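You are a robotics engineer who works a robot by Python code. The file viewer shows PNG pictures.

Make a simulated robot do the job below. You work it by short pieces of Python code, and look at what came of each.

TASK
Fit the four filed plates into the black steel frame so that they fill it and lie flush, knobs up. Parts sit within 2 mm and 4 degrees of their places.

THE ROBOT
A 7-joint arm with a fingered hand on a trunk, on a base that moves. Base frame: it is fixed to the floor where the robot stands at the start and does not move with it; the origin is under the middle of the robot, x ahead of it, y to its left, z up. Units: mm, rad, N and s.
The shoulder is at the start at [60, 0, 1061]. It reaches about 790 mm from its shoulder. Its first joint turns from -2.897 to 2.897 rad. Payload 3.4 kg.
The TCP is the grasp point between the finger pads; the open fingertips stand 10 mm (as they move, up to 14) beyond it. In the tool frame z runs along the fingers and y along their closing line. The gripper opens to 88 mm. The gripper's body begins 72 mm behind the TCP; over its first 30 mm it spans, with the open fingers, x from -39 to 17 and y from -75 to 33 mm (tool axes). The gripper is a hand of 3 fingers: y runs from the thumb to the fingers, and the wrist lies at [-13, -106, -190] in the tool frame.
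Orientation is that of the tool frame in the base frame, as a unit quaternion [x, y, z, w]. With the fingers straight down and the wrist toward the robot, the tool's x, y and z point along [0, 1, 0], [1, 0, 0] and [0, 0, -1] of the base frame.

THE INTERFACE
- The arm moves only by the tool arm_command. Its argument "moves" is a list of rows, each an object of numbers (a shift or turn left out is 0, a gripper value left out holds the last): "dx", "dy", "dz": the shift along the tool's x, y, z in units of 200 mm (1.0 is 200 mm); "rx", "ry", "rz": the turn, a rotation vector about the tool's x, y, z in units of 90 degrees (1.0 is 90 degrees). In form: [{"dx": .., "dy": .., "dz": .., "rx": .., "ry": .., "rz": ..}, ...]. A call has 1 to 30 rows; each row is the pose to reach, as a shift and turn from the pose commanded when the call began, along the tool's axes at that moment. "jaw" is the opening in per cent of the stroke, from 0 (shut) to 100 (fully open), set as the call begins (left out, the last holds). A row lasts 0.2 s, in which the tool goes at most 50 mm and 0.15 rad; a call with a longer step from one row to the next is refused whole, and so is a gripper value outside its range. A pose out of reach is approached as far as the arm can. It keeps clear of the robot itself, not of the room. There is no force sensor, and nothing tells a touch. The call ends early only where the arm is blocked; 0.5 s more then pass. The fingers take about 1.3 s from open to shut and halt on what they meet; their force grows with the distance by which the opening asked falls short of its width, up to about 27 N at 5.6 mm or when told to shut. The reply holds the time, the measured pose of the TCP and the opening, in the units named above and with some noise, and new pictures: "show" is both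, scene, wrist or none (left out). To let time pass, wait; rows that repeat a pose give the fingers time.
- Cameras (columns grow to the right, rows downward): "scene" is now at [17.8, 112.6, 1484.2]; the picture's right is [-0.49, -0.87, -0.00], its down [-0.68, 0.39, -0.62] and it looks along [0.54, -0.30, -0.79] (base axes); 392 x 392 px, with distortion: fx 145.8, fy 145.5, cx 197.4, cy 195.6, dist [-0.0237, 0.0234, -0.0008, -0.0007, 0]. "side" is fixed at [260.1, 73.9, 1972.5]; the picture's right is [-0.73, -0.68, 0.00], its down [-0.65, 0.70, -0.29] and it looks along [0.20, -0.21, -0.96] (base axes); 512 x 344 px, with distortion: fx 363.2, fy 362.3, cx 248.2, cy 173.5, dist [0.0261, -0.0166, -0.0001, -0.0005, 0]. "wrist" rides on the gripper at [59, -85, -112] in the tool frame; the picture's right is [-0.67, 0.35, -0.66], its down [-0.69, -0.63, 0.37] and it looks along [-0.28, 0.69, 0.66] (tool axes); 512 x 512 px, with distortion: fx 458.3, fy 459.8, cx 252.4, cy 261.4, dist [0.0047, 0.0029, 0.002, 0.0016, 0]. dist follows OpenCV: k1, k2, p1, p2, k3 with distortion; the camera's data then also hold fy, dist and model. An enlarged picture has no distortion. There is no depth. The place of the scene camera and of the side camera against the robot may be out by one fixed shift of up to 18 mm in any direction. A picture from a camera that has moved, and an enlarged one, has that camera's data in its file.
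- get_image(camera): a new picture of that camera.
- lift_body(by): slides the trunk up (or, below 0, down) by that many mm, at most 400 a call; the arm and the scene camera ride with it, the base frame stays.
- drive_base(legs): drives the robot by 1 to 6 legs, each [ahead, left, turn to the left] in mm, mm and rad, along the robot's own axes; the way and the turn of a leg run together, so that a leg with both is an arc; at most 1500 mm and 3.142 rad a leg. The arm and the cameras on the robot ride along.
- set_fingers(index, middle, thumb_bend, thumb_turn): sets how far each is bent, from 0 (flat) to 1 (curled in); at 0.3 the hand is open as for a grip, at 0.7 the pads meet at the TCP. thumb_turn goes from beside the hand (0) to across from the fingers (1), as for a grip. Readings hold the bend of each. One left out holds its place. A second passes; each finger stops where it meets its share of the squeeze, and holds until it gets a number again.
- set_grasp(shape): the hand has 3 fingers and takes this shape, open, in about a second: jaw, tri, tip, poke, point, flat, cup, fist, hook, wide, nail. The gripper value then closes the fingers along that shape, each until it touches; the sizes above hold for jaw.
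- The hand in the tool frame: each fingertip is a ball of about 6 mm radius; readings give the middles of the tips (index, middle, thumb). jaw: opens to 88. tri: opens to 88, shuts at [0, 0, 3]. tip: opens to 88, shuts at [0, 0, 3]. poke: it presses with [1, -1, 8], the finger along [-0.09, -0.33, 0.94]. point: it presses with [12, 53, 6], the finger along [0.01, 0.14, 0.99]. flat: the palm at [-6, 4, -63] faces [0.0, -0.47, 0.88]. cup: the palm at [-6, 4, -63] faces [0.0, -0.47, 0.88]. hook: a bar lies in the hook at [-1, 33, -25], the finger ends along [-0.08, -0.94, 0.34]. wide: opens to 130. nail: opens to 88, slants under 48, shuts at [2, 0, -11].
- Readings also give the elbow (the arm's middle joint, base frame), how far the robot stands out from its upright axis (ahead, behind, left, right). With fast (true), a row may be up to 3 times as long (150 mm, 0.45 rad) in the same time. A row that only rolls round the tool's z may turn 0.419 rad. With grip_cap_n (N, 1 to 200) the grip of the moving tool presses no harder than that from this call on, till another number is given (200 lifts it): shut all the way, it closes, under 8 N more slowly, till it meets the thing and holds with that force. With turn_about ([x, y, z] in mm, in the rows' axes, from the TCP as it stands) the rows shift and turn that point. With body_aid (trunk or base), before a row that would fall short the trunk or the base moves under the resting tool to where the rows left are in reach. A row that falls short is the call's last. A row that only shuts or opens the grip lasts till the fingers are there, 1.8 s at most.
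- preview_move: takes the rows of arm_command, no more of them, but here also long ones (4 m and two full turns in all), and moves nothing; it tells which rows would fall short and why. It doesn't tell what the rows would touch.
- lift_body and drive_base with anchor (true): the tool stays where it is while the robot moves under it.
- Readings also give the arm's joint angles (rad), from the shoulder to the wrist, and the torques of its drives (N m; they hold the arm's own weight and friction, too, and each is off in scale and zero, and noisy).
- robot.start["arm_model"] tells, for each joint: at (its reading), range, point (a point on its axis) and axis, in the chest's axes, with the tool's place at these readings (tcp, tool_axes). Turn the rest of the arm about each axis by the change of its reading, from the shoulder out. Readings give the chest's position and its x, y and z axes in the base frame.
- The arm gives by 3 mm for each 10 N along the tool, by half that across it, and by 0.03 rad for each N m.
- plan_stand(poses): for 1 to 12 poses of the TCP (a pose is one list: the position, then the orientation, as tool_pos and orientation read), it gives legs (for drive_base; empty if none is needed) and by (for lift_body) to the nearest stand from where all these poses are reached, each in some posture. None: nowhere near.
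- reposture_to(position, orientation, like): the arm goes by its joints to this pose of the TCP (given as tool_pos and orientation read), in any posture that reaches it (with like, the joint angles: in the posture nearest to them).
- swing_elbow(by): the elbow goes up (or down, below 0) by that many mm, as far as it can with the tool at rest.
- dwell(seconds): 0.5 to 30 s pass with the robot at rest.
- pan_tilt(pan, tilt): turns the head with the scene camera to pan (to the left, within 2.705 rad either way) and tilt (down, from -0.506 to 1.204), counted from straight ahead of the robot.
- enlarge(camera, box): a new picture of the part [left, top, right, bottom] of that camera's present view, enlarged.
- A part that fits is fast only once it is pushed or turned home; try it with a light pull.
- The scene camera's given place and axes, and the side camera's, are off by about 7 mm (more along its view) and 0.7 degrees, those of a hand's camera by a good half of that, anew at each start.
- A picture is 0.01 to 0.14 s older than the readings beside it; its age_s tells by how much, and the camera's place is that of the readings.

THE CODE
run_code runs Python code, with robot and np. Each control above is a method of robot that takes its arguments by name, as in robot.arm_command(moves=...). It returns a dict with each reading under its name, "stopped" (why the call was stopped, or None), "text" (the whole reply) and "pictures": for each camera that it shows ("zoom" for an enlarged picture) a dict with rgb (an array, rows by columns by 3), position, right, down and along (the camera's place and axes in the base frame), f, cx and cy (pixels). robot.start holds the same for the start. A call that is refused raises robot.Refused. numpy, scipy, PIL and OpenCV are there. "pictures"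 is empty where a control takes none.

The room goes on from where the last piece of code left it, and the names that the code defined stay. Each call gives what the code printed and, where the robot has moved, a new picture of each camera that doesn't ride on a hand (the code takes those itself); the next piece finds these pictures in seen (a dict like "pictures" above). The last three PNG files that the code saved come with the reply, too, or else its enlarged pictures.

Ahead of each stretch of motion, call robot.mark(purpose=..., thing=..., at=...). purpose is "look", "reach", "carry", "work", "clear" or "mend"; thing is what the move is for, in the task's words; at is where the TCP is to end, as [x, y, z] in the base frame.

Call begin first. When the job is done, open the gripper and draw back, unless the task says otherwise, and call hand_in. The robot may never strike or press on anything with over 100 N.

Request:
begin()

```text
The code runs in /workdir/runs/start0.
time_s: 0.0
tool_pos: [248.4, -293.6, 1166.1]
orientation: [0.707, 0.708, 0.001, 0.0]
width: 87.4
shape: jaw
bend: [0.3, 0.3, 0.3, 0.97]
fingertips: [[5.5, 49.3, 2.0], [-9.1, 50.8, 3.0], [0.0, -49.7, 0.8]]
joint angles: [-0.77, -1.148, -0.93, 1.679, -0.768, 1.487, -0.342]
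joint torques: [-0.03, 8.0, 4.77, -2.14, 0.18, -0.42, 0.02]
elbow: [-86.6, -176.0, 1188.1]
trunk travel left (down, up): [-534.0, 56.0]
robot x, y, heading: [-2.6, 2.4, -0.0]
stands out: [312.0, 245.0, 249.0, 351.0]
chest position: [-1.2, 0.5, 1061.2]
chest axes: [[1.0, 0.0, 0.001], [0.0, 1.0, 0.0001], [-0.001, -0.0001, 1.0]]
head pan, tilt: [-0.517, 0.908]
at 0 s; pictures: scene, side
```

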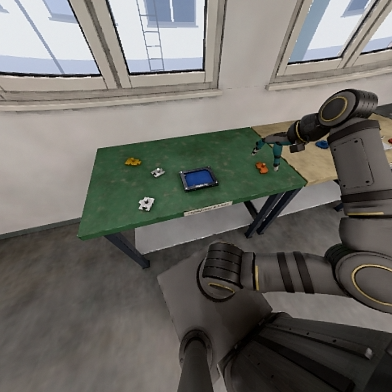

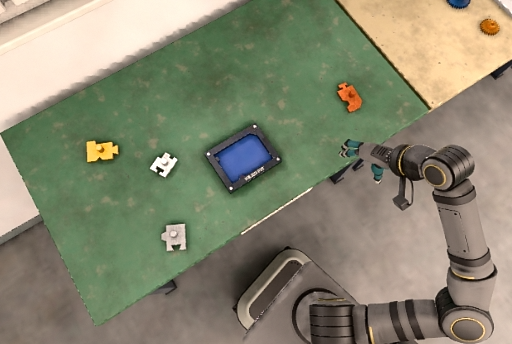

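```python
from PIL import Image
import cv2, json
print(robot.start.keys())
for k,v in robot.start.items():
    if k not in ('pictures','text'): print(k, v)
for k,v in robot.start['pictures'].items():
    print(k, {a:b for a,b in v.items() if a!='rgb'})
r=robot.enlarge(camera='side', box=[195,110,295,210])
print(r['text'])
z=r['pictures']['zoom']; print({a:b for a,b in z.items() if a!='rgb'}, z['rgb'].shape)
Image.fromarray(z['rgb']).save('a.png')
```

```text
dict_keys(['stopped', 'text', 'time_s', 'tool_pos', 'orientation', 'width', 'shape', 'bend', 'fingertips', 'joint angles', 'joint torques', 'elbow', 'trunk travel left (down, up)', 'robot x, y, heading', 'stands out', 'chest position', 'chest axes', 'head pan, tilt', 'pictures', 'arm_model'])
stopped None
time_s 0.0
tool_pos [248.4, -293.6, 1166.1]
orientation [0.707, 0.708, 0.001, 0.0]
width 87.4
shape jaw
bend [0.3, 0.3, 0.3, 0.97]
fingertips [[5.5, 49.3, 2.0], [-9.1, 50.8, 3.0], [0.0, -49.7, 0.8]]
joint angles [-0.77, -1.148, -0.93, 1.679, -0.768, 1.487, -0.342]
joint torques [-0.03, 8.0, 4.77, -2.14, 0.18, -0.42, 0.02]
elbow [-86.6, -176.0, 1188.1]
trunk travel left (down, up) [-534.0, 56.0]
robot x, y, heading [-2.6, 2.4, -0.0]
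stands out [312.0, 245.0, 249.0, 351.0]
chest position [-1.2, 0.5, 1061.2]
chest axes [[1.0, 0.0, 0.001], [0.0, 1.0, 0.0001], [-0.001, -0.0001, 1.0]]
head pan, tilt [-0.517, 0.908]
arm_model {'at': [-0.76899, -1.14808, -0.92956, 1.67936, -0.76725, 1.48632, -0.34226], 'range': [[-2.86234, 2.86234], [-1.46608, 2.05949], [-2.56563, 2.56563], [0.03491, 2.56563], [-2.86234, 2.86234], [-2.00713, 2.00713], [-3.00197, 3.00197]], 'point': [[60.9, 0.1, -153.2], [61.1, 0.2, 0.3], [9.9, -49.4, 32.4], [-84.3, -178.8, 126.0], [-24.3, -235.1, 191.4], [144.9, -305.7, 296.4], [187.0, -305.7, 240.5]], 'axis': [[-0.001, -0.0001, -1.0], [-0.6954, 0.7186, 0.0006], [-0.6549, -0.6341, 0.411], [-0.179, 0.6586, 0.7309], [0.8008, -0.334, 0.4971], [0.2679, 0.9421, 0.2015], [0.6013, -0.0001, -0.799]], 'slides': [False, False, False, False, False, False, False], 'tcp': [250.7, -293.0, 106.5], 'tool_axes': [[-0.0002, 1.0, -0.0003], [1.0, 0.0002, -0.0006], [-0.0006, -0.0003, -1.0]]}
scene {'position': array([  17.8,  112.6, 1484.2]), 'right': array([-4.945e-01, -8.692e-01, -6.000e-04]), 'down': array([-0.684 ,  0.3896, -0.6168]), 'along': array([ 0.5363, -0.3046, -0.7871]), 'f': 145.8, 'cx': 197.4, 'cy': 195.6, 'fy': 145.5, 'dist': array([-0.0237,  0.0234, -0.0008, -0.0007,  0.    ]), 'model': 'radial', 'age_s': 0.056}
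wrist {'position': array([ 162.8, -235.3, 1281.6]), 'right': array([ 0.3477, -0.6715,  0.6545]), 'down': array([-0.63  , -0.6843, -0.3674]), 'along': array([ 0.6945, -0.2846, -0.6608]), 'f': 458.3, 'cx': 252.4, 'cy': 261.4, 'fy': 459.8, 'dist': array([0.0047, 0.0029, 0.002 , 0.0016, 0.    ]), 'model': 'radial', 'age_s': 0.047}
side {'position': array([ 260.1,   73.9, 1972.5]), 'right': array([-0.7306, -0.6828,  0.    ]), 'down': array([-0.6539,  0.6996, -0.288 ]), 'along': array([ 0.1967, -0.2104, -0.9576]), 'f': 363.2, 'cx': 248.2, 'cy': 173.5, 'fy': 362.3, 'dist': array([ 0.0261, -0.0166, -0.0001, -0.0005,  0.    ]), 'model': 'radial', 'age_s': 0.035}
3.45 times; it has an f, cx and cy of its own
{'position': array([ 260.1,   73.9, 1972.5]), 'right': array([-0.7306, -0.6828,  0.    ]), 'down': array([-0.6539,  0.6996, -0.288 ]), 'along': array([ 0.1967, -0.2104, -0.9576]), 'f': 1252.6, 'cx': 266.9, 'cy': 219.4, 'age_s': 0.035} (346, 512, 3)
at 0 s; pictures: a.png
```

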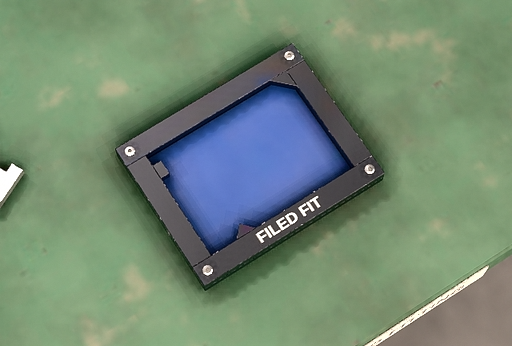

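```python
Z={}
def zoom(cam,c,w,h=None,name=None):
    if h is None: h=w*344/512 if cam=='side' else w
    box=[int(round(c[0]-w/2)),int(round(c[1]-h/2)),int(round(c[0]+w/2)),int(round(c[1]+h/2))]
    r=robot.enlarge(camera=cam, box=box)
    z=r['pictures']['zoom']
    if name: Z[name]=z
    return z
def sheet(zs,fn,s=1,cols=2):
    ims=[cv2.resize(z['rgb'] if isinstance(z,dict) else z,None,fx=s,fy=s,interpolation=cv2.INTER_CUBIC) for z in zs]
    H=max(i.shape[0] for i in ims);W=max(i.shape[1] for i in ims)
    rows=(len(ims)+cols-1)//cols
    o=np.zeros((H*rows,W*cols,3),np.uint8)
    for k,i in enumerate(ims):
        o[(k//cols)*H:(k//cols)*H+i.shape[0],(k%cols)*W:(k%cols)*W+i.shape[1]]=i
    Image.fromarray(o).save(fn)
pc={'yellow':(101,151),'white':(164,165),'grey':(175,237),'orange':(349,97)}
for k,c in pc.items():
    z=zoom('side',c,64,name='s_'+k); print(k,z['f'],z['rgb'].shape)
sheet([Z['s_'+k] for k in pc],'a.png',s=1.5)
z=zoom('side',(243,158),108,name='s_frame');print(z['f'])
sheet([z],'b.png',s=2.5,cols=1)
```

```text
yellow 2937.1 (346, 512, 3)
white 2918.2 (346, 512, 3)
grey 2914.3 (346, 512, 3)
orange 2918.2 (346, 512, 3)
1723.6
at 0 s; pictures: a.png, b.png
```

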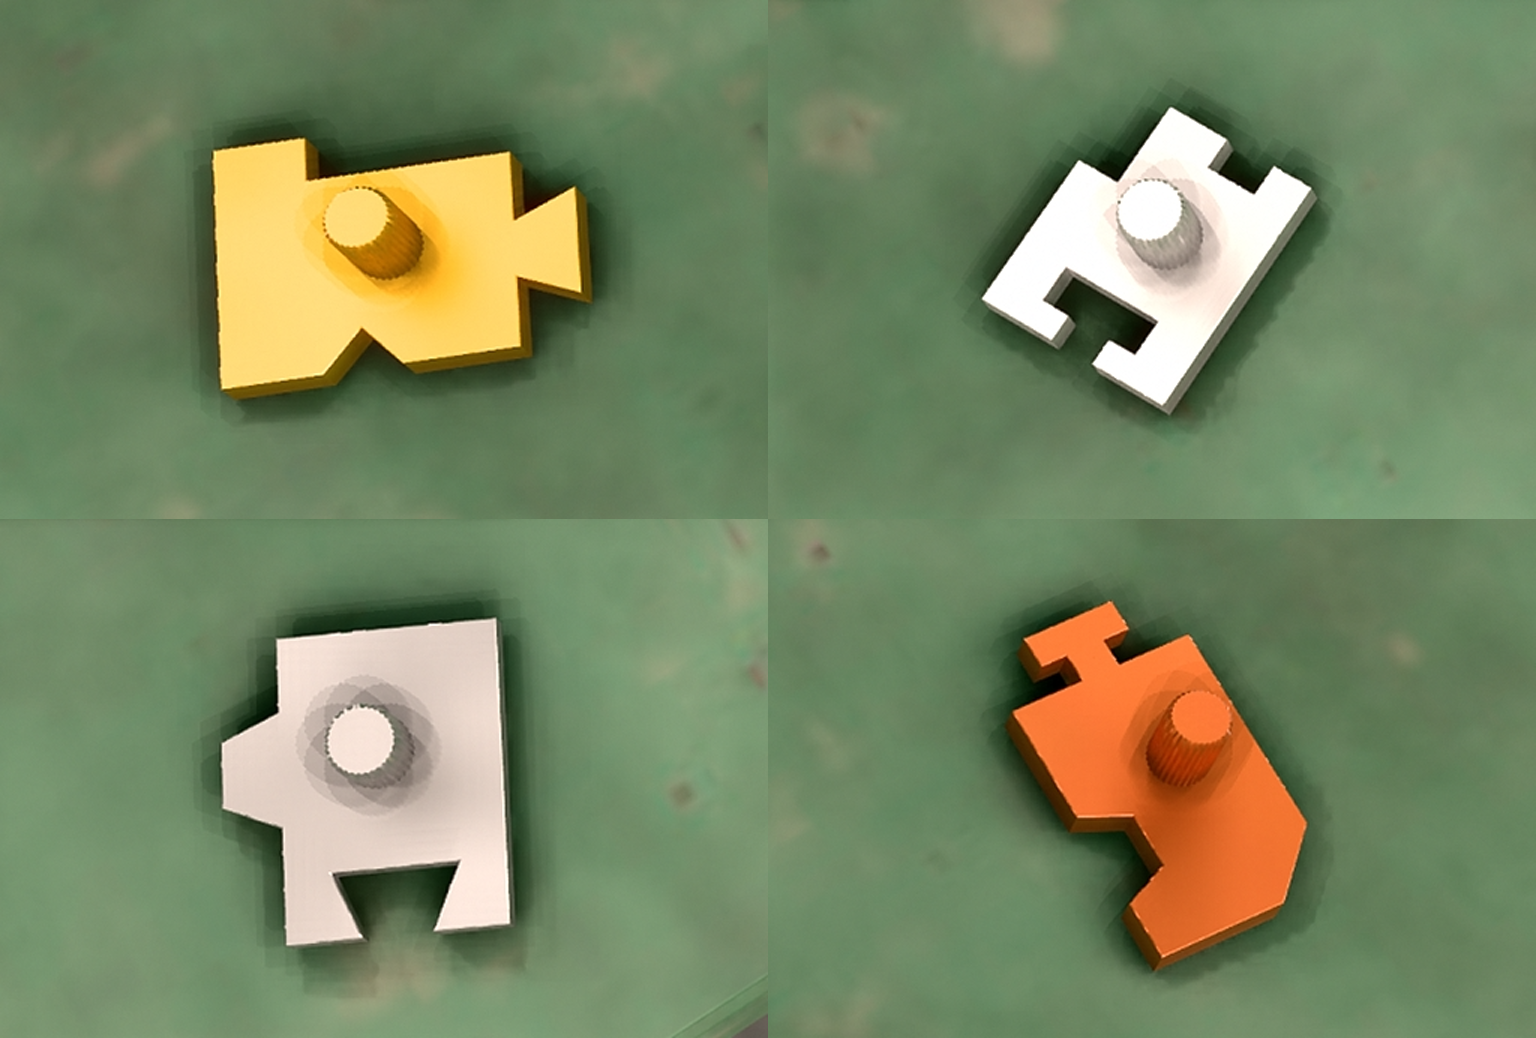

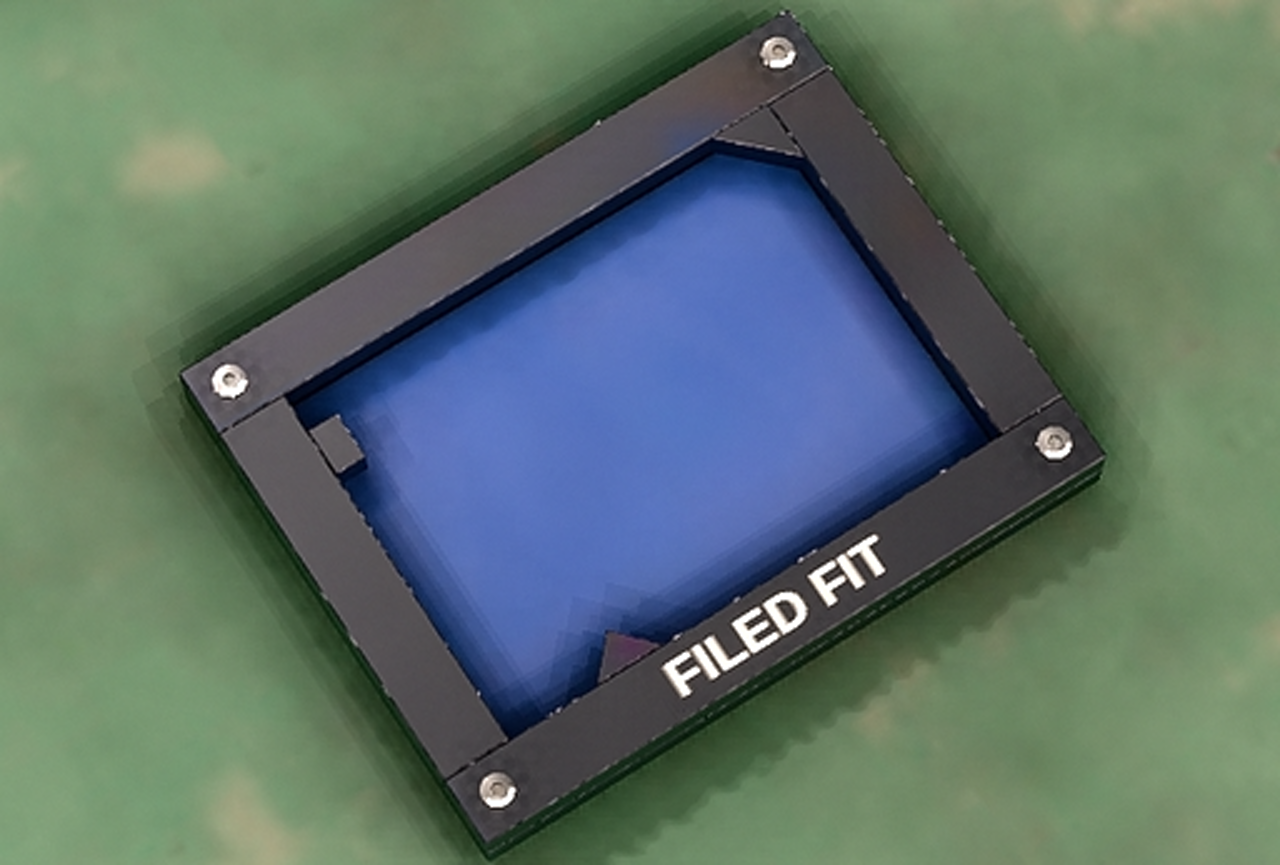

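```python
import time
pc2={'yellow':(133,162),'white':(157,173),'grey':(146,204),'orange':(262,168)}
for k,c in pc2.items():
    z=zoom('scene',c,48,name='c_'+k); print(k,z['f'],z['rgb'].shape)
sheet([Z['c_'+k] for k in pc],'a.png',s=1.5)
z=zoom('scene',(199,179),56,name='c_frame');print(z['f'])
sheet([z],'b.png',s=2.5,cols=1)
z=zoom('scene',(208,208),64,name='c_label')
w=robot.start['pictures']['wrist']
sheet([z,w],'c.png',s=1.5)
```

```text
yellow 1182.2 (392, 392, 3)
white 1184.1 (392, 392, 3)
grey 1182.2 (392, 392, 3)
orange 1178.2 (392, 392, 3)
1016.5
at 0 s; pictures: a.png, b.png, c.png
```

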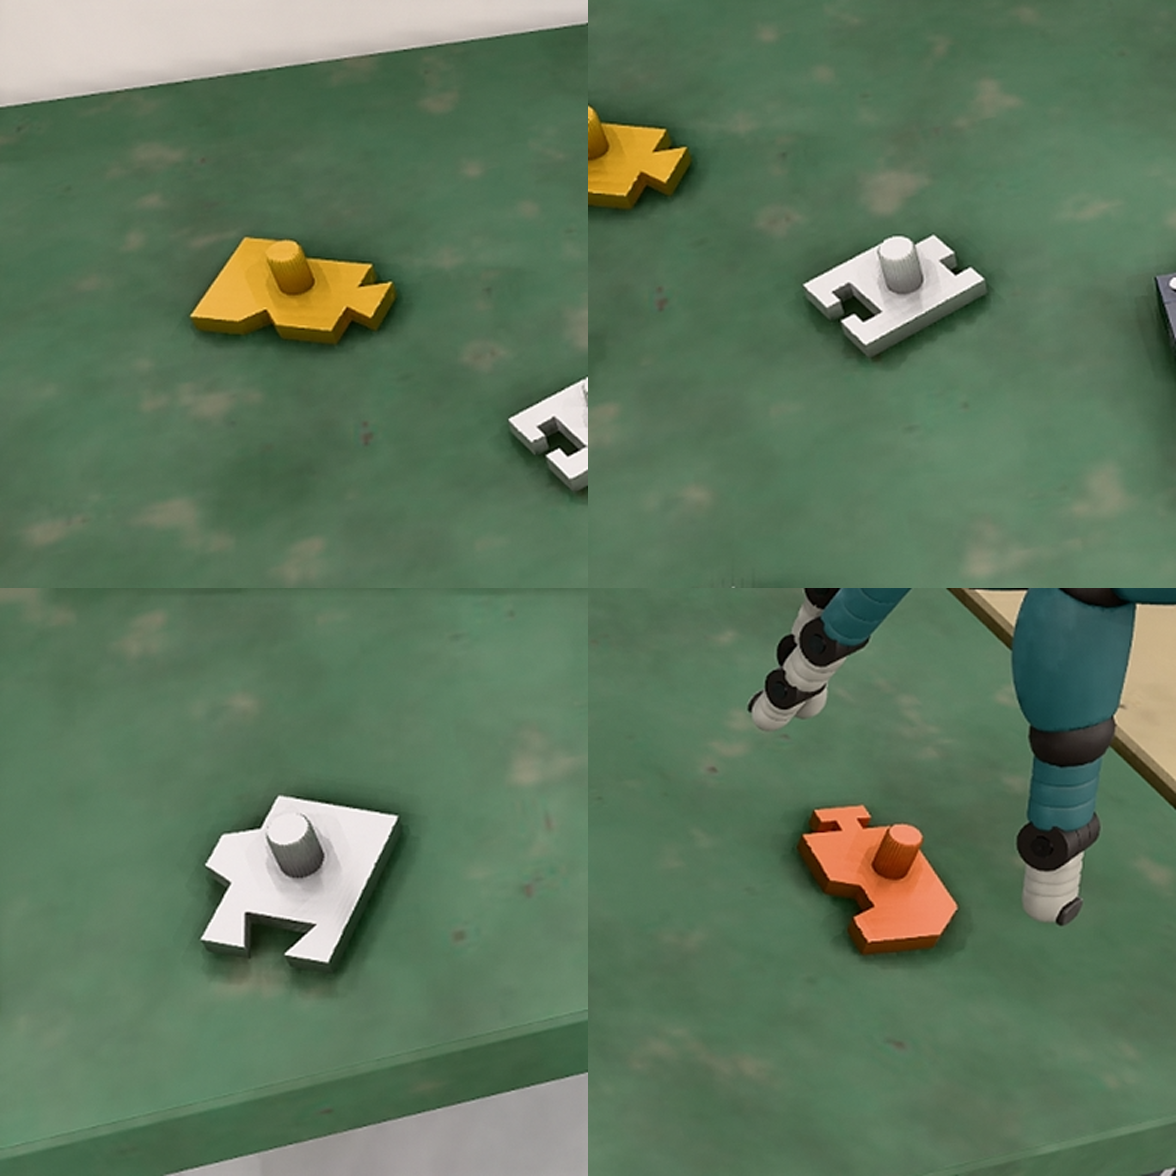

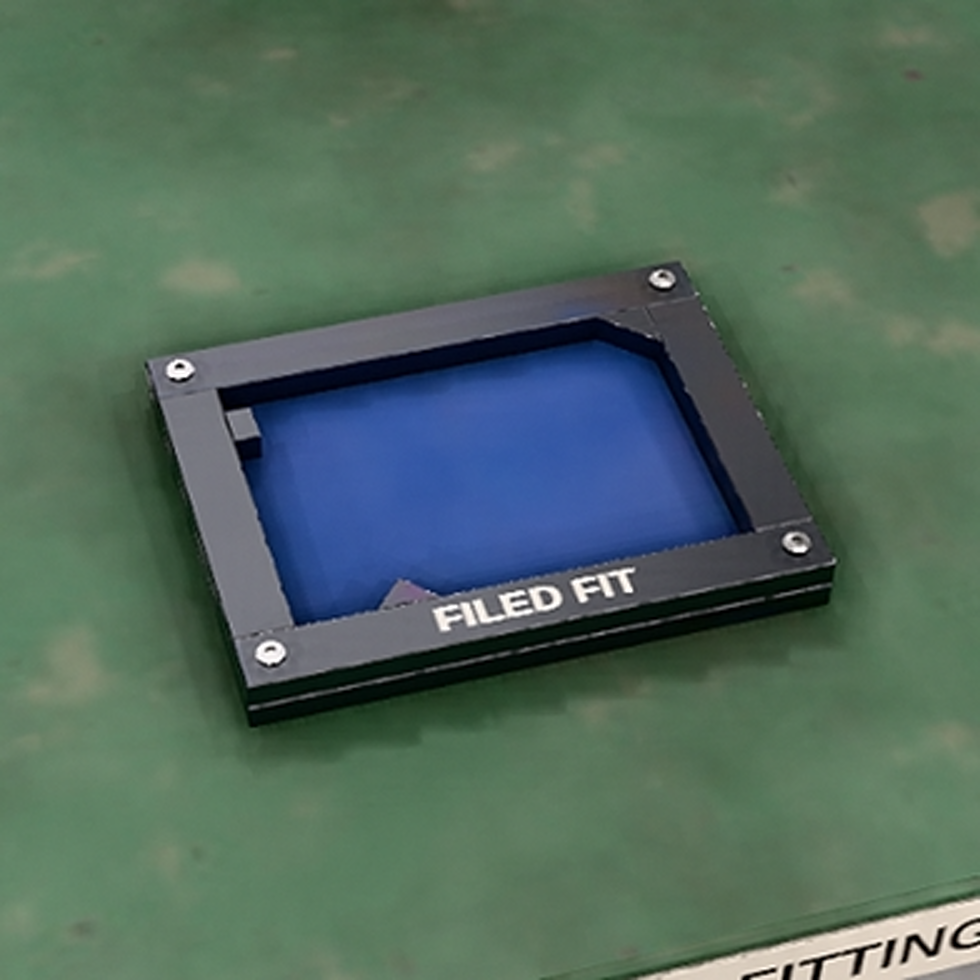

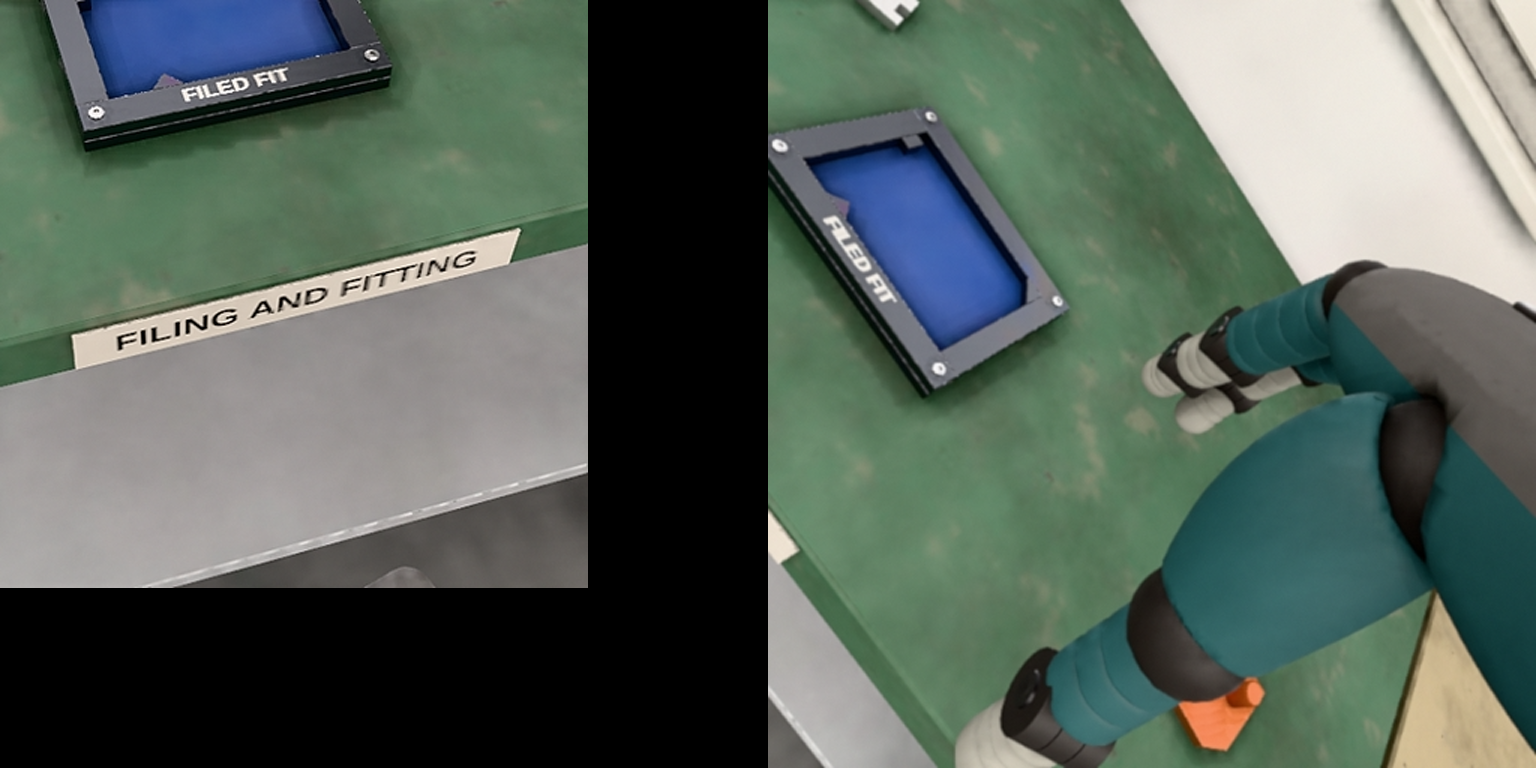

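```python
from scipy.spatial.transform import Rotation as Rot
from scipy.optimize import least_squares
np.set_printoptions(precision=2,suppress=True,linewidth=160)
def camR(z): return np.array([z['right'],z['down'],z['along']],float)
def ray(z,uv):
    uv=np.atleast_2d(np.array(uv,float))
    if 'dist' in z:
        K=np.array([[z['f'],0,z['cx']],[0,z['fy'],z['cy']],[0,0,1]])
        n=cv2.undistortPoints(uv.reshape(-1,1,2),K,np.array(z['dist'])).reshape(-1,2)
    else:
        n=(uv-[z['cx'],z['cy']])/z['f']
    d=np.c_[n,np.ones(len(n))]@camR(z)
    return d/np.linalg.norm(d,axis=1)[:,None]
def proj(z,P):
    P=np.atleast_2d(P)
    c=(P-z['position'])@camR(z).T
    n=c[:,:2]/c[:,2:]
    if 'dist' in z:
        k1,k2,p1,p2,k3=z['dist'];x,y=n.T;r2=x*x+y*y;f=1+k1*r2+k2*r2**2+k3*r2**3
        n=np.c_[x*f+2*p1*x*y+p2*(r2+2*x*x),y*f+p1*(r2+2*y*y)+2*p2*x*y]
        return n*[z['f'],z['fy']]+[z['cx'],z['cy']]
    return n*z['f']+[z['cx'],z['cy']]
def onz(z,uv,h):
    d=ray(z,uv);p=np.array(z['position'])
    return p+d*((h-p[2])/d[:,2])[:,None]
def tri(obs):
    A=np.zeros((3,3));b=np.zeros(3)
    for z,uv in obs:
        d=ray(z,uv)[0];M=np.eye(3)-np.outer(d,d);A+=M;b+=M@z['position']
    P=np.linalg.solve(A,b)
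    return P,[float(np.round(np.linalg.norm(np.cross(ray(z,uv)[0],P-z['position'])),1)) for z,uv in obs]
w0=robot.start['pictures']['wrist']
ss=np.array([(229,381),(777,52),(1054,442),(497,790)])/2.5-0.3
cs=np.array([(180,370),(662,279),(797,542),(270,653)])/2.5-0.3
ws=(np.array([(931,117),(1058,301),(938,369),(780,146)])-[768,0])/1.5-0.17
for i in range(4):
    print(tri([(Z['s_frame'],ss[i]),(Z['c_frame'],cs[i])]),tri([(Z['s_frame'],ss[i]),(w0,ws[i])]),tri([(w0,ws[i]),(Z['c_frame'],cs[i])]))
kn={'yellow':((356,217),(284,252)),'white':((1149-768,209),(897-588,249)),'grey':((360,740-519),(288,828-588)),'orange':((1201-768,717-519),(904-588,836-588))}
for k,(a,b) in kn.items():
    print(k,tri([(Z['s_'+k],np.array(a)/1.5),(Z['c_'+k],np.array(b)/1.5)]))
```

```text
(array([ 618.25, -122.17,  895.67]), [2.7, 2.7]) (array([ 619.73, -125.91,  888.85]), [0.1, 0.1]) (array([ 629.68, -123.93,  882.54]), [1.8, 1.8])
(array([ 577.87, -290.54,  893.91]), [4.0, 4.0]) (array([ 578.16, -296.24,  887.04]), [0.4, 0.4]) (array([ 594.5 , -298.35,  874.38]), [2.3, 2.3])
(array([ 447.53, -257.65,  897.37]), [3.6, 3.6]) (array([ 447.08, -262.81,  887.83]), [1.1, 1.1]) (array([ 455.04, -262.25,  882.34]), [3.8, 3.8])
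(array([487.96, -89.76, 899.08]), [2.4, 2.4]) (array([489.  , -93.3 , 891.04]), [0.0, 0.0]) (array([495.78, -91.2 , 886.45]), [2.2, 2.2])
yellow (array([880.27,  97.73, 902.  ]), [1.8, 1.8])
white (array([699.17, -10.42, 903.62]), [1.9, 1.9])
grey (array([512.31, 123.84, 911.01]), [0.5, 0.5])
orange (array([ 424.27, -598.3 ,  899.46]), [6.7, 6.7])
at 0 s; pictures: none, as the robot has not moved
```

```python
S0=robot.start['pictures']['side'];C0=robot.start['pictures']['scene']
def rectify(z,h,x0,x1,y0,y1,res):
    # picture up = +x, left = +y
    xs=np.arange(x1,x0,-res);ys=np.arange(y1,y0,-res)
    X,Y=np.meshgrid(xs,ys,indexing='ij')
    uv=proj(z,np.c_[X.ravel(),Y.ravel(),np.full(X.size,h)]).reshape(X.shape+(2,)).astype(np.float32)
    return cv2.remap(z['rgb'],uv[...,0],uv[...,1],cv2.INTER_CUBIC)
a=rectify(S0,872,-100,1100,-900,500,1.5)
for x in range(0,1100,100):
    cv2.line(a,(0,int((1100-x)/1.5)),(a.shape[1],int((1100-x)/1.5)),(255,255,0),1);cv2.putText(a,str(x),(0,int((1100-x)/1.5)),0,.4,(255,0,0))
for y in range(-900,500,100):
    cv2.line(a,(int((500-y)/1.5),0),(int((500-y)/1.5),a.shape[0]),(255,255,0),1);cv2.putText(a,str(y),(int((500-y)/1.5),12),0,.4,(255,0,0))
Image.fromarray(a).save('a.png')
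z1=zoom('side',(290,270),220,name='s_base');z2=zoom('scene',(210,270),200,name='c_base')
sheet([z1,z2],'b.png',s=1.6)
print(onz(S0,[(96,325),(432,109),(2,133)],872))
```

```text
[[ 494.1   445.74  872.  ]
 [ 192.95 -749.01  872.  ]
 [1163.19  276.71  872.  ]]
at 0 s; pictures: a.png, b.png
```

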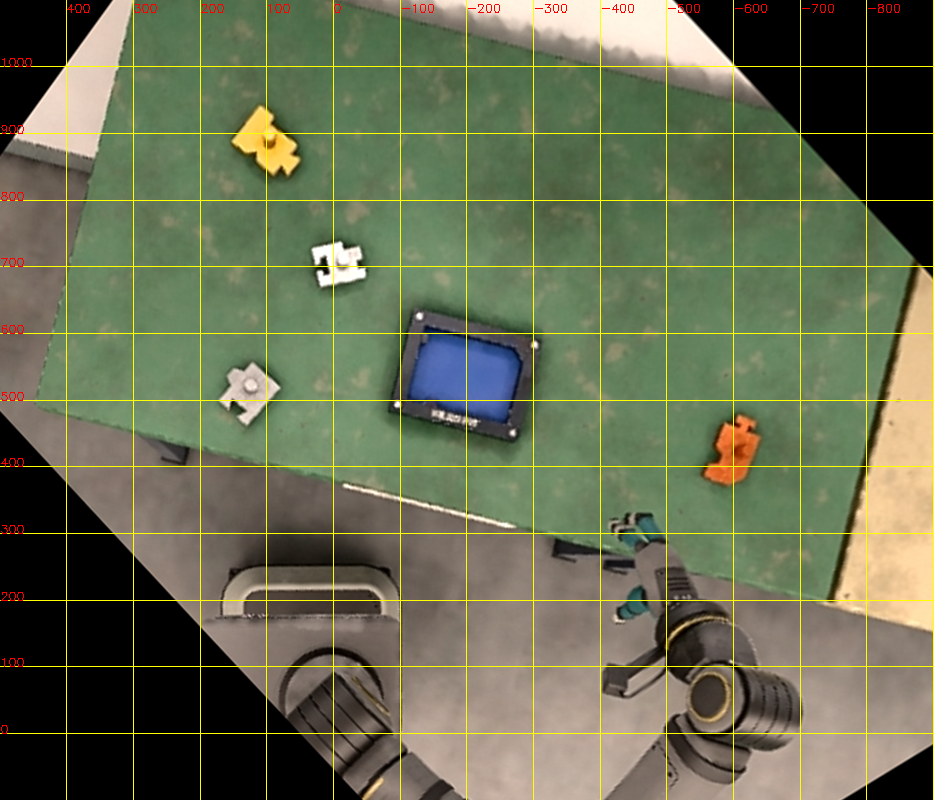

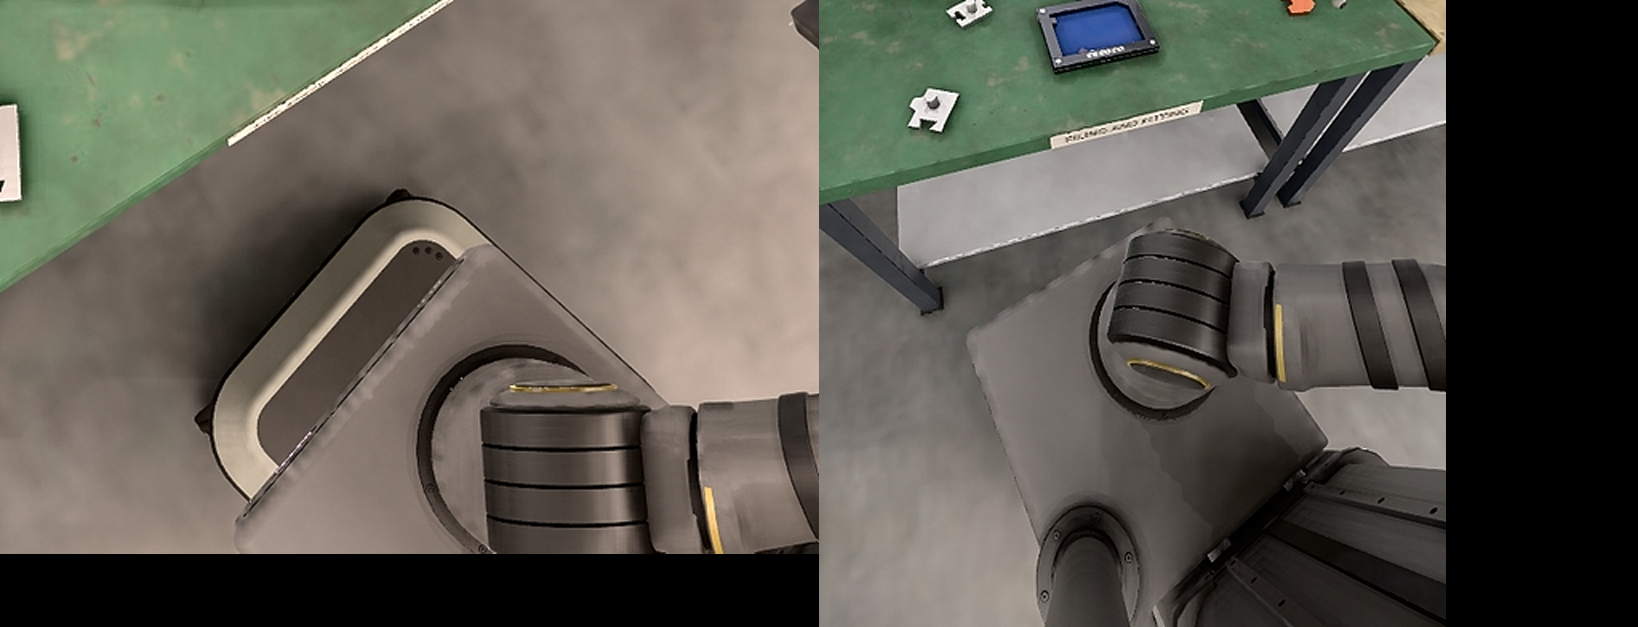

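```python
zb=Z['c_base'];zs=Z['s_base']
def cb(p): return (np.array(p,float)-[819,0])/1.6
def sb(p): return np.array(p,float)/1.6
print('platform corners',tri([(zs,sb((485,246))),(zb,cb((1166,217)))]),tri([(zs,sb((236,522))),(zb,cb((968,333)))]))
th=np.arctan2(494.1-192.95,445.74+749.01);print(np.degrees(th))
Tuv=np.array([[np.cos(th),-np.sin(th)],[np.sin(th),np.cos(th)]])
def uvt(P): return np.atleast_2d(P)[:,:2]@Tuv.T
print('edge',uvt([[494.1,445.74]]))
print('feet',uvt(onz(zb,[cb((921,314)),cb((943,309)),cb((1247,218)),cb((1265,212))],0)))
for h in (100,150,200,250,300):
    print(h,'shelf',uvt(onz(zb,[cb((922,267)),cb((1255,176))],h)).ravel())
z1=zoom('scene',(135,252),60);z2=zoom('scene',(255,225),60)
sheet([z1,z2],'b.png',s=1.6)
print('base corners',[onz(zs,[sb((400,190)),sb((198,422))],h) for h in (50,200)])
```

```text
platform corners (array([171.02, -87.65, 903.19]), [1.9, 1.9]) (array([174.79, 187.35, 890.95]), [3.0, 3.0])
14.147335211473708
edge [[370.17 552.99]]
feet [[ 410.59  527.38]
 [ 406.97  463.41]
 [ 418.97 -543.77]
 [ 421.73 -612.55]]
100 shelf [ 510.49  491.32  514.28 -593.05]
150 shelf [ 491.68  477.67  495.33 -567.52]
200 shelf [ 472.87  464.03  476.38 -542.  ]
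250 shelf [ 454.06  450.38  457.43 -516.48]
300 shelf [ 435.25  436.73  438.49 -490.95]
base corners [array([[ 234.23, -196.65,   50.  ],
       [ 229.94,  215.59,   50.  ]]), array([[ 236.25, -175.54,  200.  ],
       [ 232.29,  204.54,  200.  ]])]
at 0 s; pictures: b.png
```

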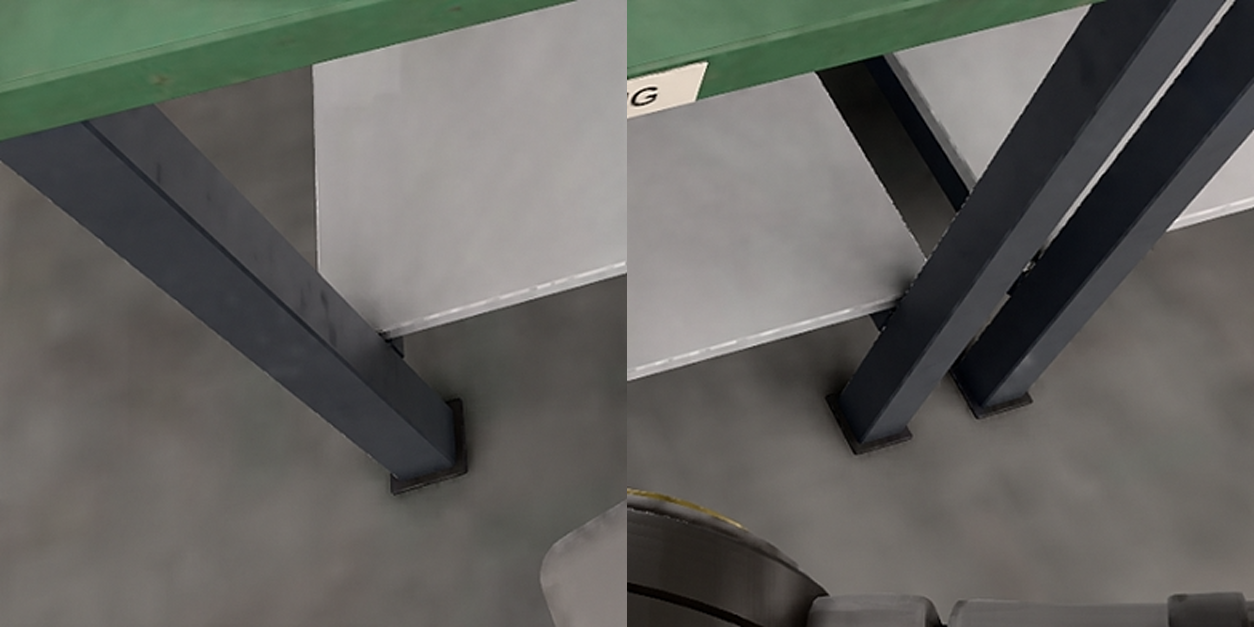

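```python
pk={'yellow':([(213,151),(304,138),(306,181),(510,152),(514,219),(576,186),(581,293),(518,276),(520,346),(405,362),(363,327),(323,374),(222,389)],(0,0)),
'white':([(1171,107),(1229,141),(1210,168),(1256,194),(1275,167),(1312,188),(1167,406),(1093,364),(1109,340),(1135,355),(1157,321),(1067,269),(1044,301),(1070,316),(1054,340),(982,298),(1079,160),(1117,181)],(768,0)),
'grey':([(276,639),(496,618),(510,922),(435,930),(459,860),(332,873),(362,937),(286,945),(282,827),(223,808),(222,743),(278,712)],(0,519)),
'orange':([(1023,638),(1112,601),(1128,628),(1103,638),(1118,663),(1189,634),(1307,824),(1284,902),(1161,957),(1129,905),(1163,866),(1132,817),(1076,817),(1012,711),(1082,680),(1067,656),(1040,666)],(768,519))}
fp=np.array([(285,397),(714,138),(803,156),(1002,432),(659,645),(608,629),(598,683),(508,739),(339,474),(364,458),(336,415),(309,431)])/2.5-0.3
def R2(a): return np.array([[np.cos(a),-np.sin(a)],[np.sin(a),np.cos(a)]])
W0={k:onz(Z['s_'+k],(np.array(p)-o)/1.5-0.17,881)[:,:2] for k,(p,o) in pk.items()}
W0['frame']=onz(Z['s_frame'],fp,887)[:,:2]
ax={'yellow':(12,8),'white':(5,6),'grey':(2,1),'orange':(5,6),'frame':(7,3)}
L0={}
for k,(i,j) in ax.items():
    d=W0[k][j]-W0[k][i];a=np.arctan2(d[1],d[0])
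    o=W0[k][{'yellow':12,'white':5,'grey':1,'orange':8,'frame':7}[k]]
    L0[k]=(W0[k]-o)@R2(a)
    print(k,np.degrees(a),o);print(np.round(L0[k],1).tolist())
for k,(a,b) in kn.items():
    i,j=ax[k];d=W0[k][j]-W0[k][i];an=np.arctan2(d[1],d[0]);o=W0[k][{'yellow':12,'white':5,'grey':1,'orange':8,'frame':7}[k]]
    print(k,[(onz(Z['s_'+k],np.array(a)/1.5-.17,h)[0,:2]-o)@R2(an) for h in (901,905)])
```

```text
yellow -128.11723341077857 [881.1  151.46]
[[-0.5, 67.5], [23.5, 67.6], [23.6, 55.2], [77.5, 55.2], [77.6, 35.9], [94.3, 42.8], [94.1, 12.4], [77.9, 19.7], [77.5, 0.0], [47.5, 0.2], [37.0, 11.6], [26.2, 0.1], [0.0, 0.0]]
white 103.24254290706287 [681.15 -47.4 ]
[[-0.5, -44.8], [-0.1, -26.2], [8.7, -26.4], [8.7, -11.9], [-0.1, -11.7], [0.0, 0.0], [68.9, 0.0], [69.0, -23.0], [61.5, -23.1], [61.5, -14.9], [50.9, -15.1], [50.8, -43.5], [61.1, -43.7], [61.1, -35.5], [68.6, -35.5], [68.4, -58.3], [24.0, -57.6], [23.9, -45.7]]
grey -41.42389203760677 [516.69  80.55]
[[0.0, 55.0], [0.0, 0.0], [-75.1, 0.0], [-75.3, 18.4], [-58.9, 11.8], [-59.1, 43.1], [-75.3, 36.3], [-75.4, 54.9], [-46.7, 55.0], [-40.6, 69.3], [-24.6, 69.1], [-18.2, 55.1]]
orange 158.19379296980256 [ 384.99 -550.16]
[[-102.4, 13.9], [-102.0, 42.4], [-92.6, 42.2], [-92.8, 34.3], [-84.1, 34.2], [-83.7, 56.8], [-18.2, 56.8], [-0.1, 39.0], [0.0, 0.0], [-17.5, -0.1], [-23.9, 14.3], [-40.6, 14.0], [-47.2, -0.1], [-83.6, -0.1], [-83.8, 22.4], [-92.2, 22.3], [-92.6, 13.9]]
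frame -103.957575924635 [ 497.26 -105.77]
[[0.5, 112.5], [137.4, 112.8], [154.8, 95.2], [155.6, 0.0], [46.9, 0.0], [38.0, 11.0], [27.9, 0.0], [0.0, 0.0], [1.2, 86.1], [9.2, 86.3], [9.2, 100.7], [0.8, 100.8]]
yellow [array([43.83, 34.03]), array([45.33, 32.26])]
white [array([ 29.68, -26.4 ]), array([ 30.37, -24.88])]
grey [array([-30.08,  31.16]), array([-30.67,  30.39])]
orange [array([-52.05,  36.17]), array([-50.56,  34.04])]
at 0 s; pictures: none, as the robot has not moved
```

```python
AM=robot.start['arm_model']
q0=np.array(AM['at']);PT=np.array(AM['point']);AX=np.array(AM['axis']);AX/=np.linalg.norm(AX,axis=1)[:,None];RNG=np.array(AM['range'])
TA=np.array(AM['tool_axes']).T;TC=np.array(AM['tcp'])
def fk(q,full=False):
    R=np.eye(3);t=np.zeros(3);pts=[]
    for i in range(7):
        pts.append(R@PT[i]+t)
        Ri=Rot.from_rotvec(AX[i]*(q[i]-q0[i])).as_matrix()
        t=t+R@(PT[i]-Ri@PT[i]);R=R@Ri
    if full: return R@TC+t,R@TA,np.array(pts)
    return R@TC+t,R@TA
def Rdown(psi):
    c,s=np.cos(psi),np.sin(psi)
    return np.array([[-s,c,0],[c,s,0],[0,0,-1]],float).T
def ik(p,R,qi,wreg=0.3):
    def f(q):
        a,B=fk(q)
        return np.r_[(a-p),200*Rot.from_matrix(R.T@B).as_rotvec(),wreg*(q-qi)]
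    s=least_squares(f,np.clip(qi,RNG[:,0]+.011,RNG[:,1]-.011),bounds=(RNG[:,0]+.01,RNG[:,1]-.01))
    return s.x,np.linalg.norm(s.fun[:6])
# plate poses (knob place, angle of the plate's frame-x direction), first guess
fa=np.radians(-103.96);fo=np.array([497.3,-105.8])
K0={'yellow':(np.array([881.,96.]),np.radians(-128.1),(44.6,33.7)),'white':(np.array([700.,-12.]),np.radians(103.2),(30.8,86.5)),
    'grey':(np.array([514.,123.]),np.radians(-41.4),(124.3,31.4)),'orange':(np.array([420.,-602.]),np.radians(158.2),(103.4,90.7))}
def tochest(P,psi,st):
    b=Tuv.T@np.array(st);Rz=R2(-th)
    return np.r_[Rz.T@(P[:2]-b),P[2]-1061],psi+th
for st in [(165,70)]:
  for k,(p,a,loc) in K0.items():
    rot=(fa-a+np.pi)%(2*np.pi)-np.pi;pl=fo+R2(fa)@np.array(loc)
    g,_=tochest(np.r_[p,897],0,st);h,_=tochest(np.r_[pl,903],0,st)
    print(k,'rot',np.degrees(rot),'grasp',g,'dir',np.degrees(np.arctan2(g[1],g[0]-61)),'place',h,np.degrees(np.arctan2(h[1],h[0]-61)))
    for psi in range(-120,91,15):
        out=[]
        for P,ps in ((g+[0,0,40],psi),(h,psi+np.degrees(rot))):
            d=np.arctan2(P[1],P[0]-61)
            qi=q0.copy();qi[0]=q0[0]-(d+1.0)
            qi[6]=q0[6]-((np.radians(ps)-d)-1.0)
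            q,e=ik(P,Rdown(np.radians(ps)),qi);out.append((q,e))
        if max(o[1] for o in out)<1: print('  ',psi,out[0][0],out[1][0])
```

```text
yellow rot 24.14 grasp [ 665.82  238.42 -164.  ] dir 21.514414919742343 place [ 376.92  -95.53 -158.  ] -16.82493892124782
white rot 152.84 grasp [ 516.7    89.46 -164.  ] dir 11.106060163137755 place [ 429.68  -81.56 -158.  ] -12.474273746578072
   -90 [-2.83 -1.17 -1.82  1.36 -1.5   1.96  2.49] [-1.55 -1.46 -1.54  1.95 -0.98  1.1  -0.86]
   -75 [-2.75 -1.11 -1.8   1.53 -1.56  1.84  2.32] [-1.65 -1.46 -1.55  1.82 -0.88  1.25 -1.13]
   -60 [-2.65 -1.07 -1.77  1.68 -1.62  1.7   2.15] [-1.75 -1.46 -1.56  1.7  -0.83  1.41 -1.37]
   -45 [-2.53 -1.04 -1.72  1.81 -1.69  1.55  1.97] [-1.86 -1.46 -1.57  1.58 -0.81  1.57 -1.58]
   -30 [-2.41 -1.05 -1.66  1.92 -1.76  1.41  1.76] [-1.96 -1.46 -1.58  1.49 -0.83  1.72 -1.79]
   -15 [-2.29 -1.1  -1.6   1.99 -1.81  1.27  1.52] [-2.06 -1.46 -1.59  1.42 -0.87  1.86 -1.99]
   0 [-2.19 -1.18 -1.55  2.02 -1.82  1.14  1.23] [-2.13 -1.43 -1.62  1.38 -0.92  1.96 -2.2 ]
   15 [-2.13 -1.26 -1.52  2.01 -1.75  1.03  0.89] [-2.2  -1.35 -1.71  1.38 -0.93  2.   -2.44]
   30 [-2.09 -1.31 -1.5   1.96 -1.59  0.94  0.49] [-2.25 -1.27 -1.79  1.42 -0.96  2.   -2.69]
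   45 [-2.1  -1.37 -1.49  1.87 -1.39  0.94  0.07] [-2.28 -1.22 -1.82  1.49 -1.04  2.   -2.9 ]
grey rot -62.56 grasp [ 303.35  174.9  -164.  ] dir 35.81755848288881 place [ 374.88 -175.24 -158.  ] -29.17448167265416
   -105 [-1.46  0.43 -0.73  1.92 -0.07  1.44  2.56] [-2.26 -0.72 -2.41  1.65 -0.66  1.62  2.99]
   -90 [-1.58  0.37 -0.78  2.   -0.19  1.35  2.44] [-2.02 -0.9  -2.01  1.76 -1.01  1.75  2.99]
   -75 [-1.71  0.3  -0.84  2.1  -0.32  1.24  2.33] [-1.89 -1.09 -1.78  1.87 -1.3   1.88  2.9 ]
   -60 [-1.86  0.2  -0.93  2.2  -0.48  1.13  2.24] [-1.84 -1.03 -1.76  1.99 -1.39  1.79  2.72]
   -45 [-2.05  0.07 -1.08  2.32 -0.68  1.04  2.18] [-1.76 -0.98 -1.72  2.12 -1.49  1.68  2.53]
   -30 [-2.54 -0.68 -1.4   2.43 -1.32  1.47  2.38] [-1.66 -0.94 -1.67  2.23 -1.6   1.56  2.34]
   -15 [-2.38 -0.75 -1.29  2.53 -1.45  1.38  2.17] [-1.53 -0.96 -1.61  2.34 -1.72  1.44  2.14]
   75 [-1.94 -1.4  -1.32  2.51 -1.29  0.93  0.04] [-1.05 -1.4  -1.51  2.29 -1.39  0.86 -0.02]
   90 [-2.   -1.44 -1.35  2.41 -1.12  1.   -0.33] [-1.1  -1.46 -1.51  2.18 -1.19  0.95 -0.42]
orange rot 97.84000000000002 grasp [ 389.4  -551.09 -164.  ] dir -59.20870999780305 place [ 434.11 -154.15 -158.  ] -22.447157918128216
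   -105 [-1.92 -1.35 -1.87  0.59 -1.8   1.35  1.23] [-1.33 -1.38 -1.52  2.26 -1.8   0.96  0.71]
   -90 [-1.74 -1.33 -1.8   0.84 -1.79  1.22  1.08] [-1.31 -1.4  -1.53  2.19 -1.57  0.88  0.28]
   -75 [-1.63 -1.34 -1.74  0.94 -1.74  1.1   0.83] [-1.33 -1.44 -1.53  2.08 -1.34  0.9  -0.16]
   -60 [-1.57 -1.37 -1.67  0.95 -1.64  1.02  0.49] [-1.39 -1.46 -1.53  1.96 -1.13  0.99 -0.55]
   -45 [-1.56 -1.42 -1.6   0.87 -1.49  1.    0.09] [-1.47 -1.46 -1.55  1.83 -0.97  1.11 -0.88]
   -30 [-1.64 -1.46 -1.54  0.66 -1.3   1.07 -0.37] [-1.56 -1.46 -1.56  1.69 -0.87  1.27 -1.16]
at 0 s; pictures: none, as the robot has not moved
```

```python
def tochest(P,st):
    b=Tuv.T@np.array(st[:2]);Rz=R2(st[2])
    return np.r_[Rz.T@(P[:2]-b),P[2]-1061]
def ikm(P,psi,marg=0.01):
    d=np.arctan2(P[1],P[0]-61)
    qi=np.array([np.clip(-2.45-d,-2.8,2),-1.25,-1.6,1.3,-1.5,1.2,0.8-(psi-d)*1.2])
    return ik(P,Rdown(psi),qi)
for st in [(165,70,-th),(150,60,0),(150,90,0),(155,90,-0.1),(140,60,0.1)]:
  print(st)
  for k in ('yellow','orange'):
    p,a,loc=K0[k]
    g=tochest(np.r_[p,897+50],st);d=np.arctan2(g[1],g[0]-61)
    print(' ',k,np.hypot(g[0]-61,g[1]),np.degrees(d))
    for dp in (-20,0,20):
        q,e=ikm(g,d+np.radians(dp));print('     ',dp,q,round(e,1))
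```

```text
(165, 70, np.float64(-0.24691757982354445))
  yellow 650.1120259073326 21.514414919742343
      -20 [-2.85 -1.41 -1.57  1.21 -1.97  1.12  1.  ] 33.3
      0 [-2.85 -1.41 -1.57  1.12 -1.76  0.99  0.55] 22.2
      20 [-2.85 -1.42 -1.57  1.02 -1.47  0.93  0.02] 22.0
  orange 641.5164022327516 -59.20870999780305
      -20 [-1.67 -1.3  -1.79  0.91 -1.71  1.13  0.9 ] 0.0
      0 [-1.57 -1.35 -1.68  0.93 -1.6   1.03  0.46] 0.0
      20 [-1.59 -1.43 -1.54  0.79 -1.44  1.04 -0.09] 0.0
(150, 60, 0)
  yellow 664.0746240073107 6.439809878376201
      -20 [-2.85 -1.43 -1.57  0.8  -1.93  1.17  0.82] 9.1
      0 [-2.85 -1.43 -1.57  0.69 -1.68  1.06  0.33] 1.8
      20 [-2.85 -1.43 -1.57  0.57 -1.38  1.03 -0.2 ] 6.1
  orange 654.4688477973651 -72.30879436172168
      -20 [-1.52 -1.33 -1.79  0.75 -1.7   1.13  0.82] 0.0
      0 [-1.43 -1.37 -1.67  0.79 -1.59  1.03  0.39] 0.0
      20 [-1.47 -1.44 -1.53  0.59 -1.42  1.06 -0.19] 0.0
(150, 90, 0)
  yellow 654.1288312789785 3.979135242998084
      -20 [-2.85 -1.33 -1.79  0.76 -1.7   1.13  0.82] 0.0
      0 [-2.75 -1.37 -1.67  0.79 -1.59  1.03  0.39] 0.0
      20 [-2.8  -1.44 -1.53  0.6  -1.43  1.06 -0.18] 0.0
  orange 680.1391354115268 -73.64210184299795
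      -20 [-1.77 -1.4  -1.87  0.24 -1.57  1.08  0.56] 4.7
      0 [-1.7  -1.42 -1.7   0.24 -1.48  1.03  0.1 ] 3.0
      20 [-1.64 -1.45 -1.51  0.24 -1.39  1.04 -0.36] 11.7
(155, 90, -0.1)
  yellow 650.1481097685502 10.379340787571541
      -20 [-2.85 -1.42 -1.57  0.92 -1.93  1.2   0.88] 7.2
      0 [-2.84 -1.36 -1.67  0.84 -1.59  1.03  0.42] 0.0
      20 [-2.85 -1.43 -1.57  0.7  -1.4   1.04 -0.13] 1.3
  orange 671.8474869248911 -68.10870310438824
      -20 [-1.79 -1.39 -1.78  0.39 -1.68  1.12  0.63] 0.0
      0 [-1.67 -1.41 -1.65  0.47 -1.56  1.04  0.22] 0.0
      20 [-1.74 -1.45 -1.51  0.24 -1.39  1.07 -0.36] 6.0
(140, 60, 0.1)
  yellow 673.124286624828 -0.10710232749651732
      -20 [-2.85 -1.43 -1.57  0.6  -1.91  1.16  0.73] 6.1
      0 [-2.85 -1.43 -1.57  0.48 -1.64  1.06  0.23] 1.0
      20 [-2.85 -1.44 -1.57  0.37 -1.35  1.04 -0.3 ] 7.6
  orange 665.6746947317386 -77.44144602732233
      -20 [-1.53 -1.36 -1.79  0.57 -1.69  1.12  0.72] 0.0
      0 [-1.43 -1.4  -1.66  0.62 -1.57  1.04  0.3 ] 0.0
      20 [-1.57 -1.45 -1.51  0.24 -1.39  1.09 -0.36] 1.7
at 0 s; pictures: none, as the robot has not moved
```

```python
t0=time.time()
for i in range(4):
    r=robot.get_image(camera='wrist')
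    print({k:v for k,v in r.items() if k not in('pictures','text')}, r['pictures']['wrist']['position'],r['pictures']['wrist']['along']*1000)
print(r['text'],time.time()-t0)
for i in range(3):
    z=zoom('wrist',(120,150),170);print(z['position'],z['along']*1000,z['f'],z['cx'],z['cy'],z['rgb'].shape)
print(time.time()-t0)
```

```text
{'stopped': None, 'taken': ''} [ 162.8 -235.3 1281.6] [ 694.5 -284.6 -660.8]
{'stopped': None, 'taken': ''} [ 162.8 -235.3 1281.6] [ 694.5 -284.6 -660.8]
{'stopped': None, 'taken': ''} [ 162.8 -235.3 1281.6] [ 694.5 -284.6 -660.8]
{'stopped': None, 'taken': ''} [ 162.8 -235.3 1281.6] [ 694.5 -284.6 -660.8]
taken 3.757540225982666
[ 162.8 -235.3 1281.6] [ 694.5 -284.6 -660.8] 1376.3 654.2 590.2 (512, 512, 3)
[ 162.8 -235.3 1281.6] [ 694.5 -284.6 -660.8] 1376.3 654.2 590.2 (512, 512, 3)
[ 162.8 -235.3 1281.6] [ 694.5 -284.6 -660.8] 1376.3 654.2 590.2 (512, 512, 3)
5.571152687072754
at 0 s; pictures: 022_zoom.png, 023_zoom.png, 024_zoom.png
```

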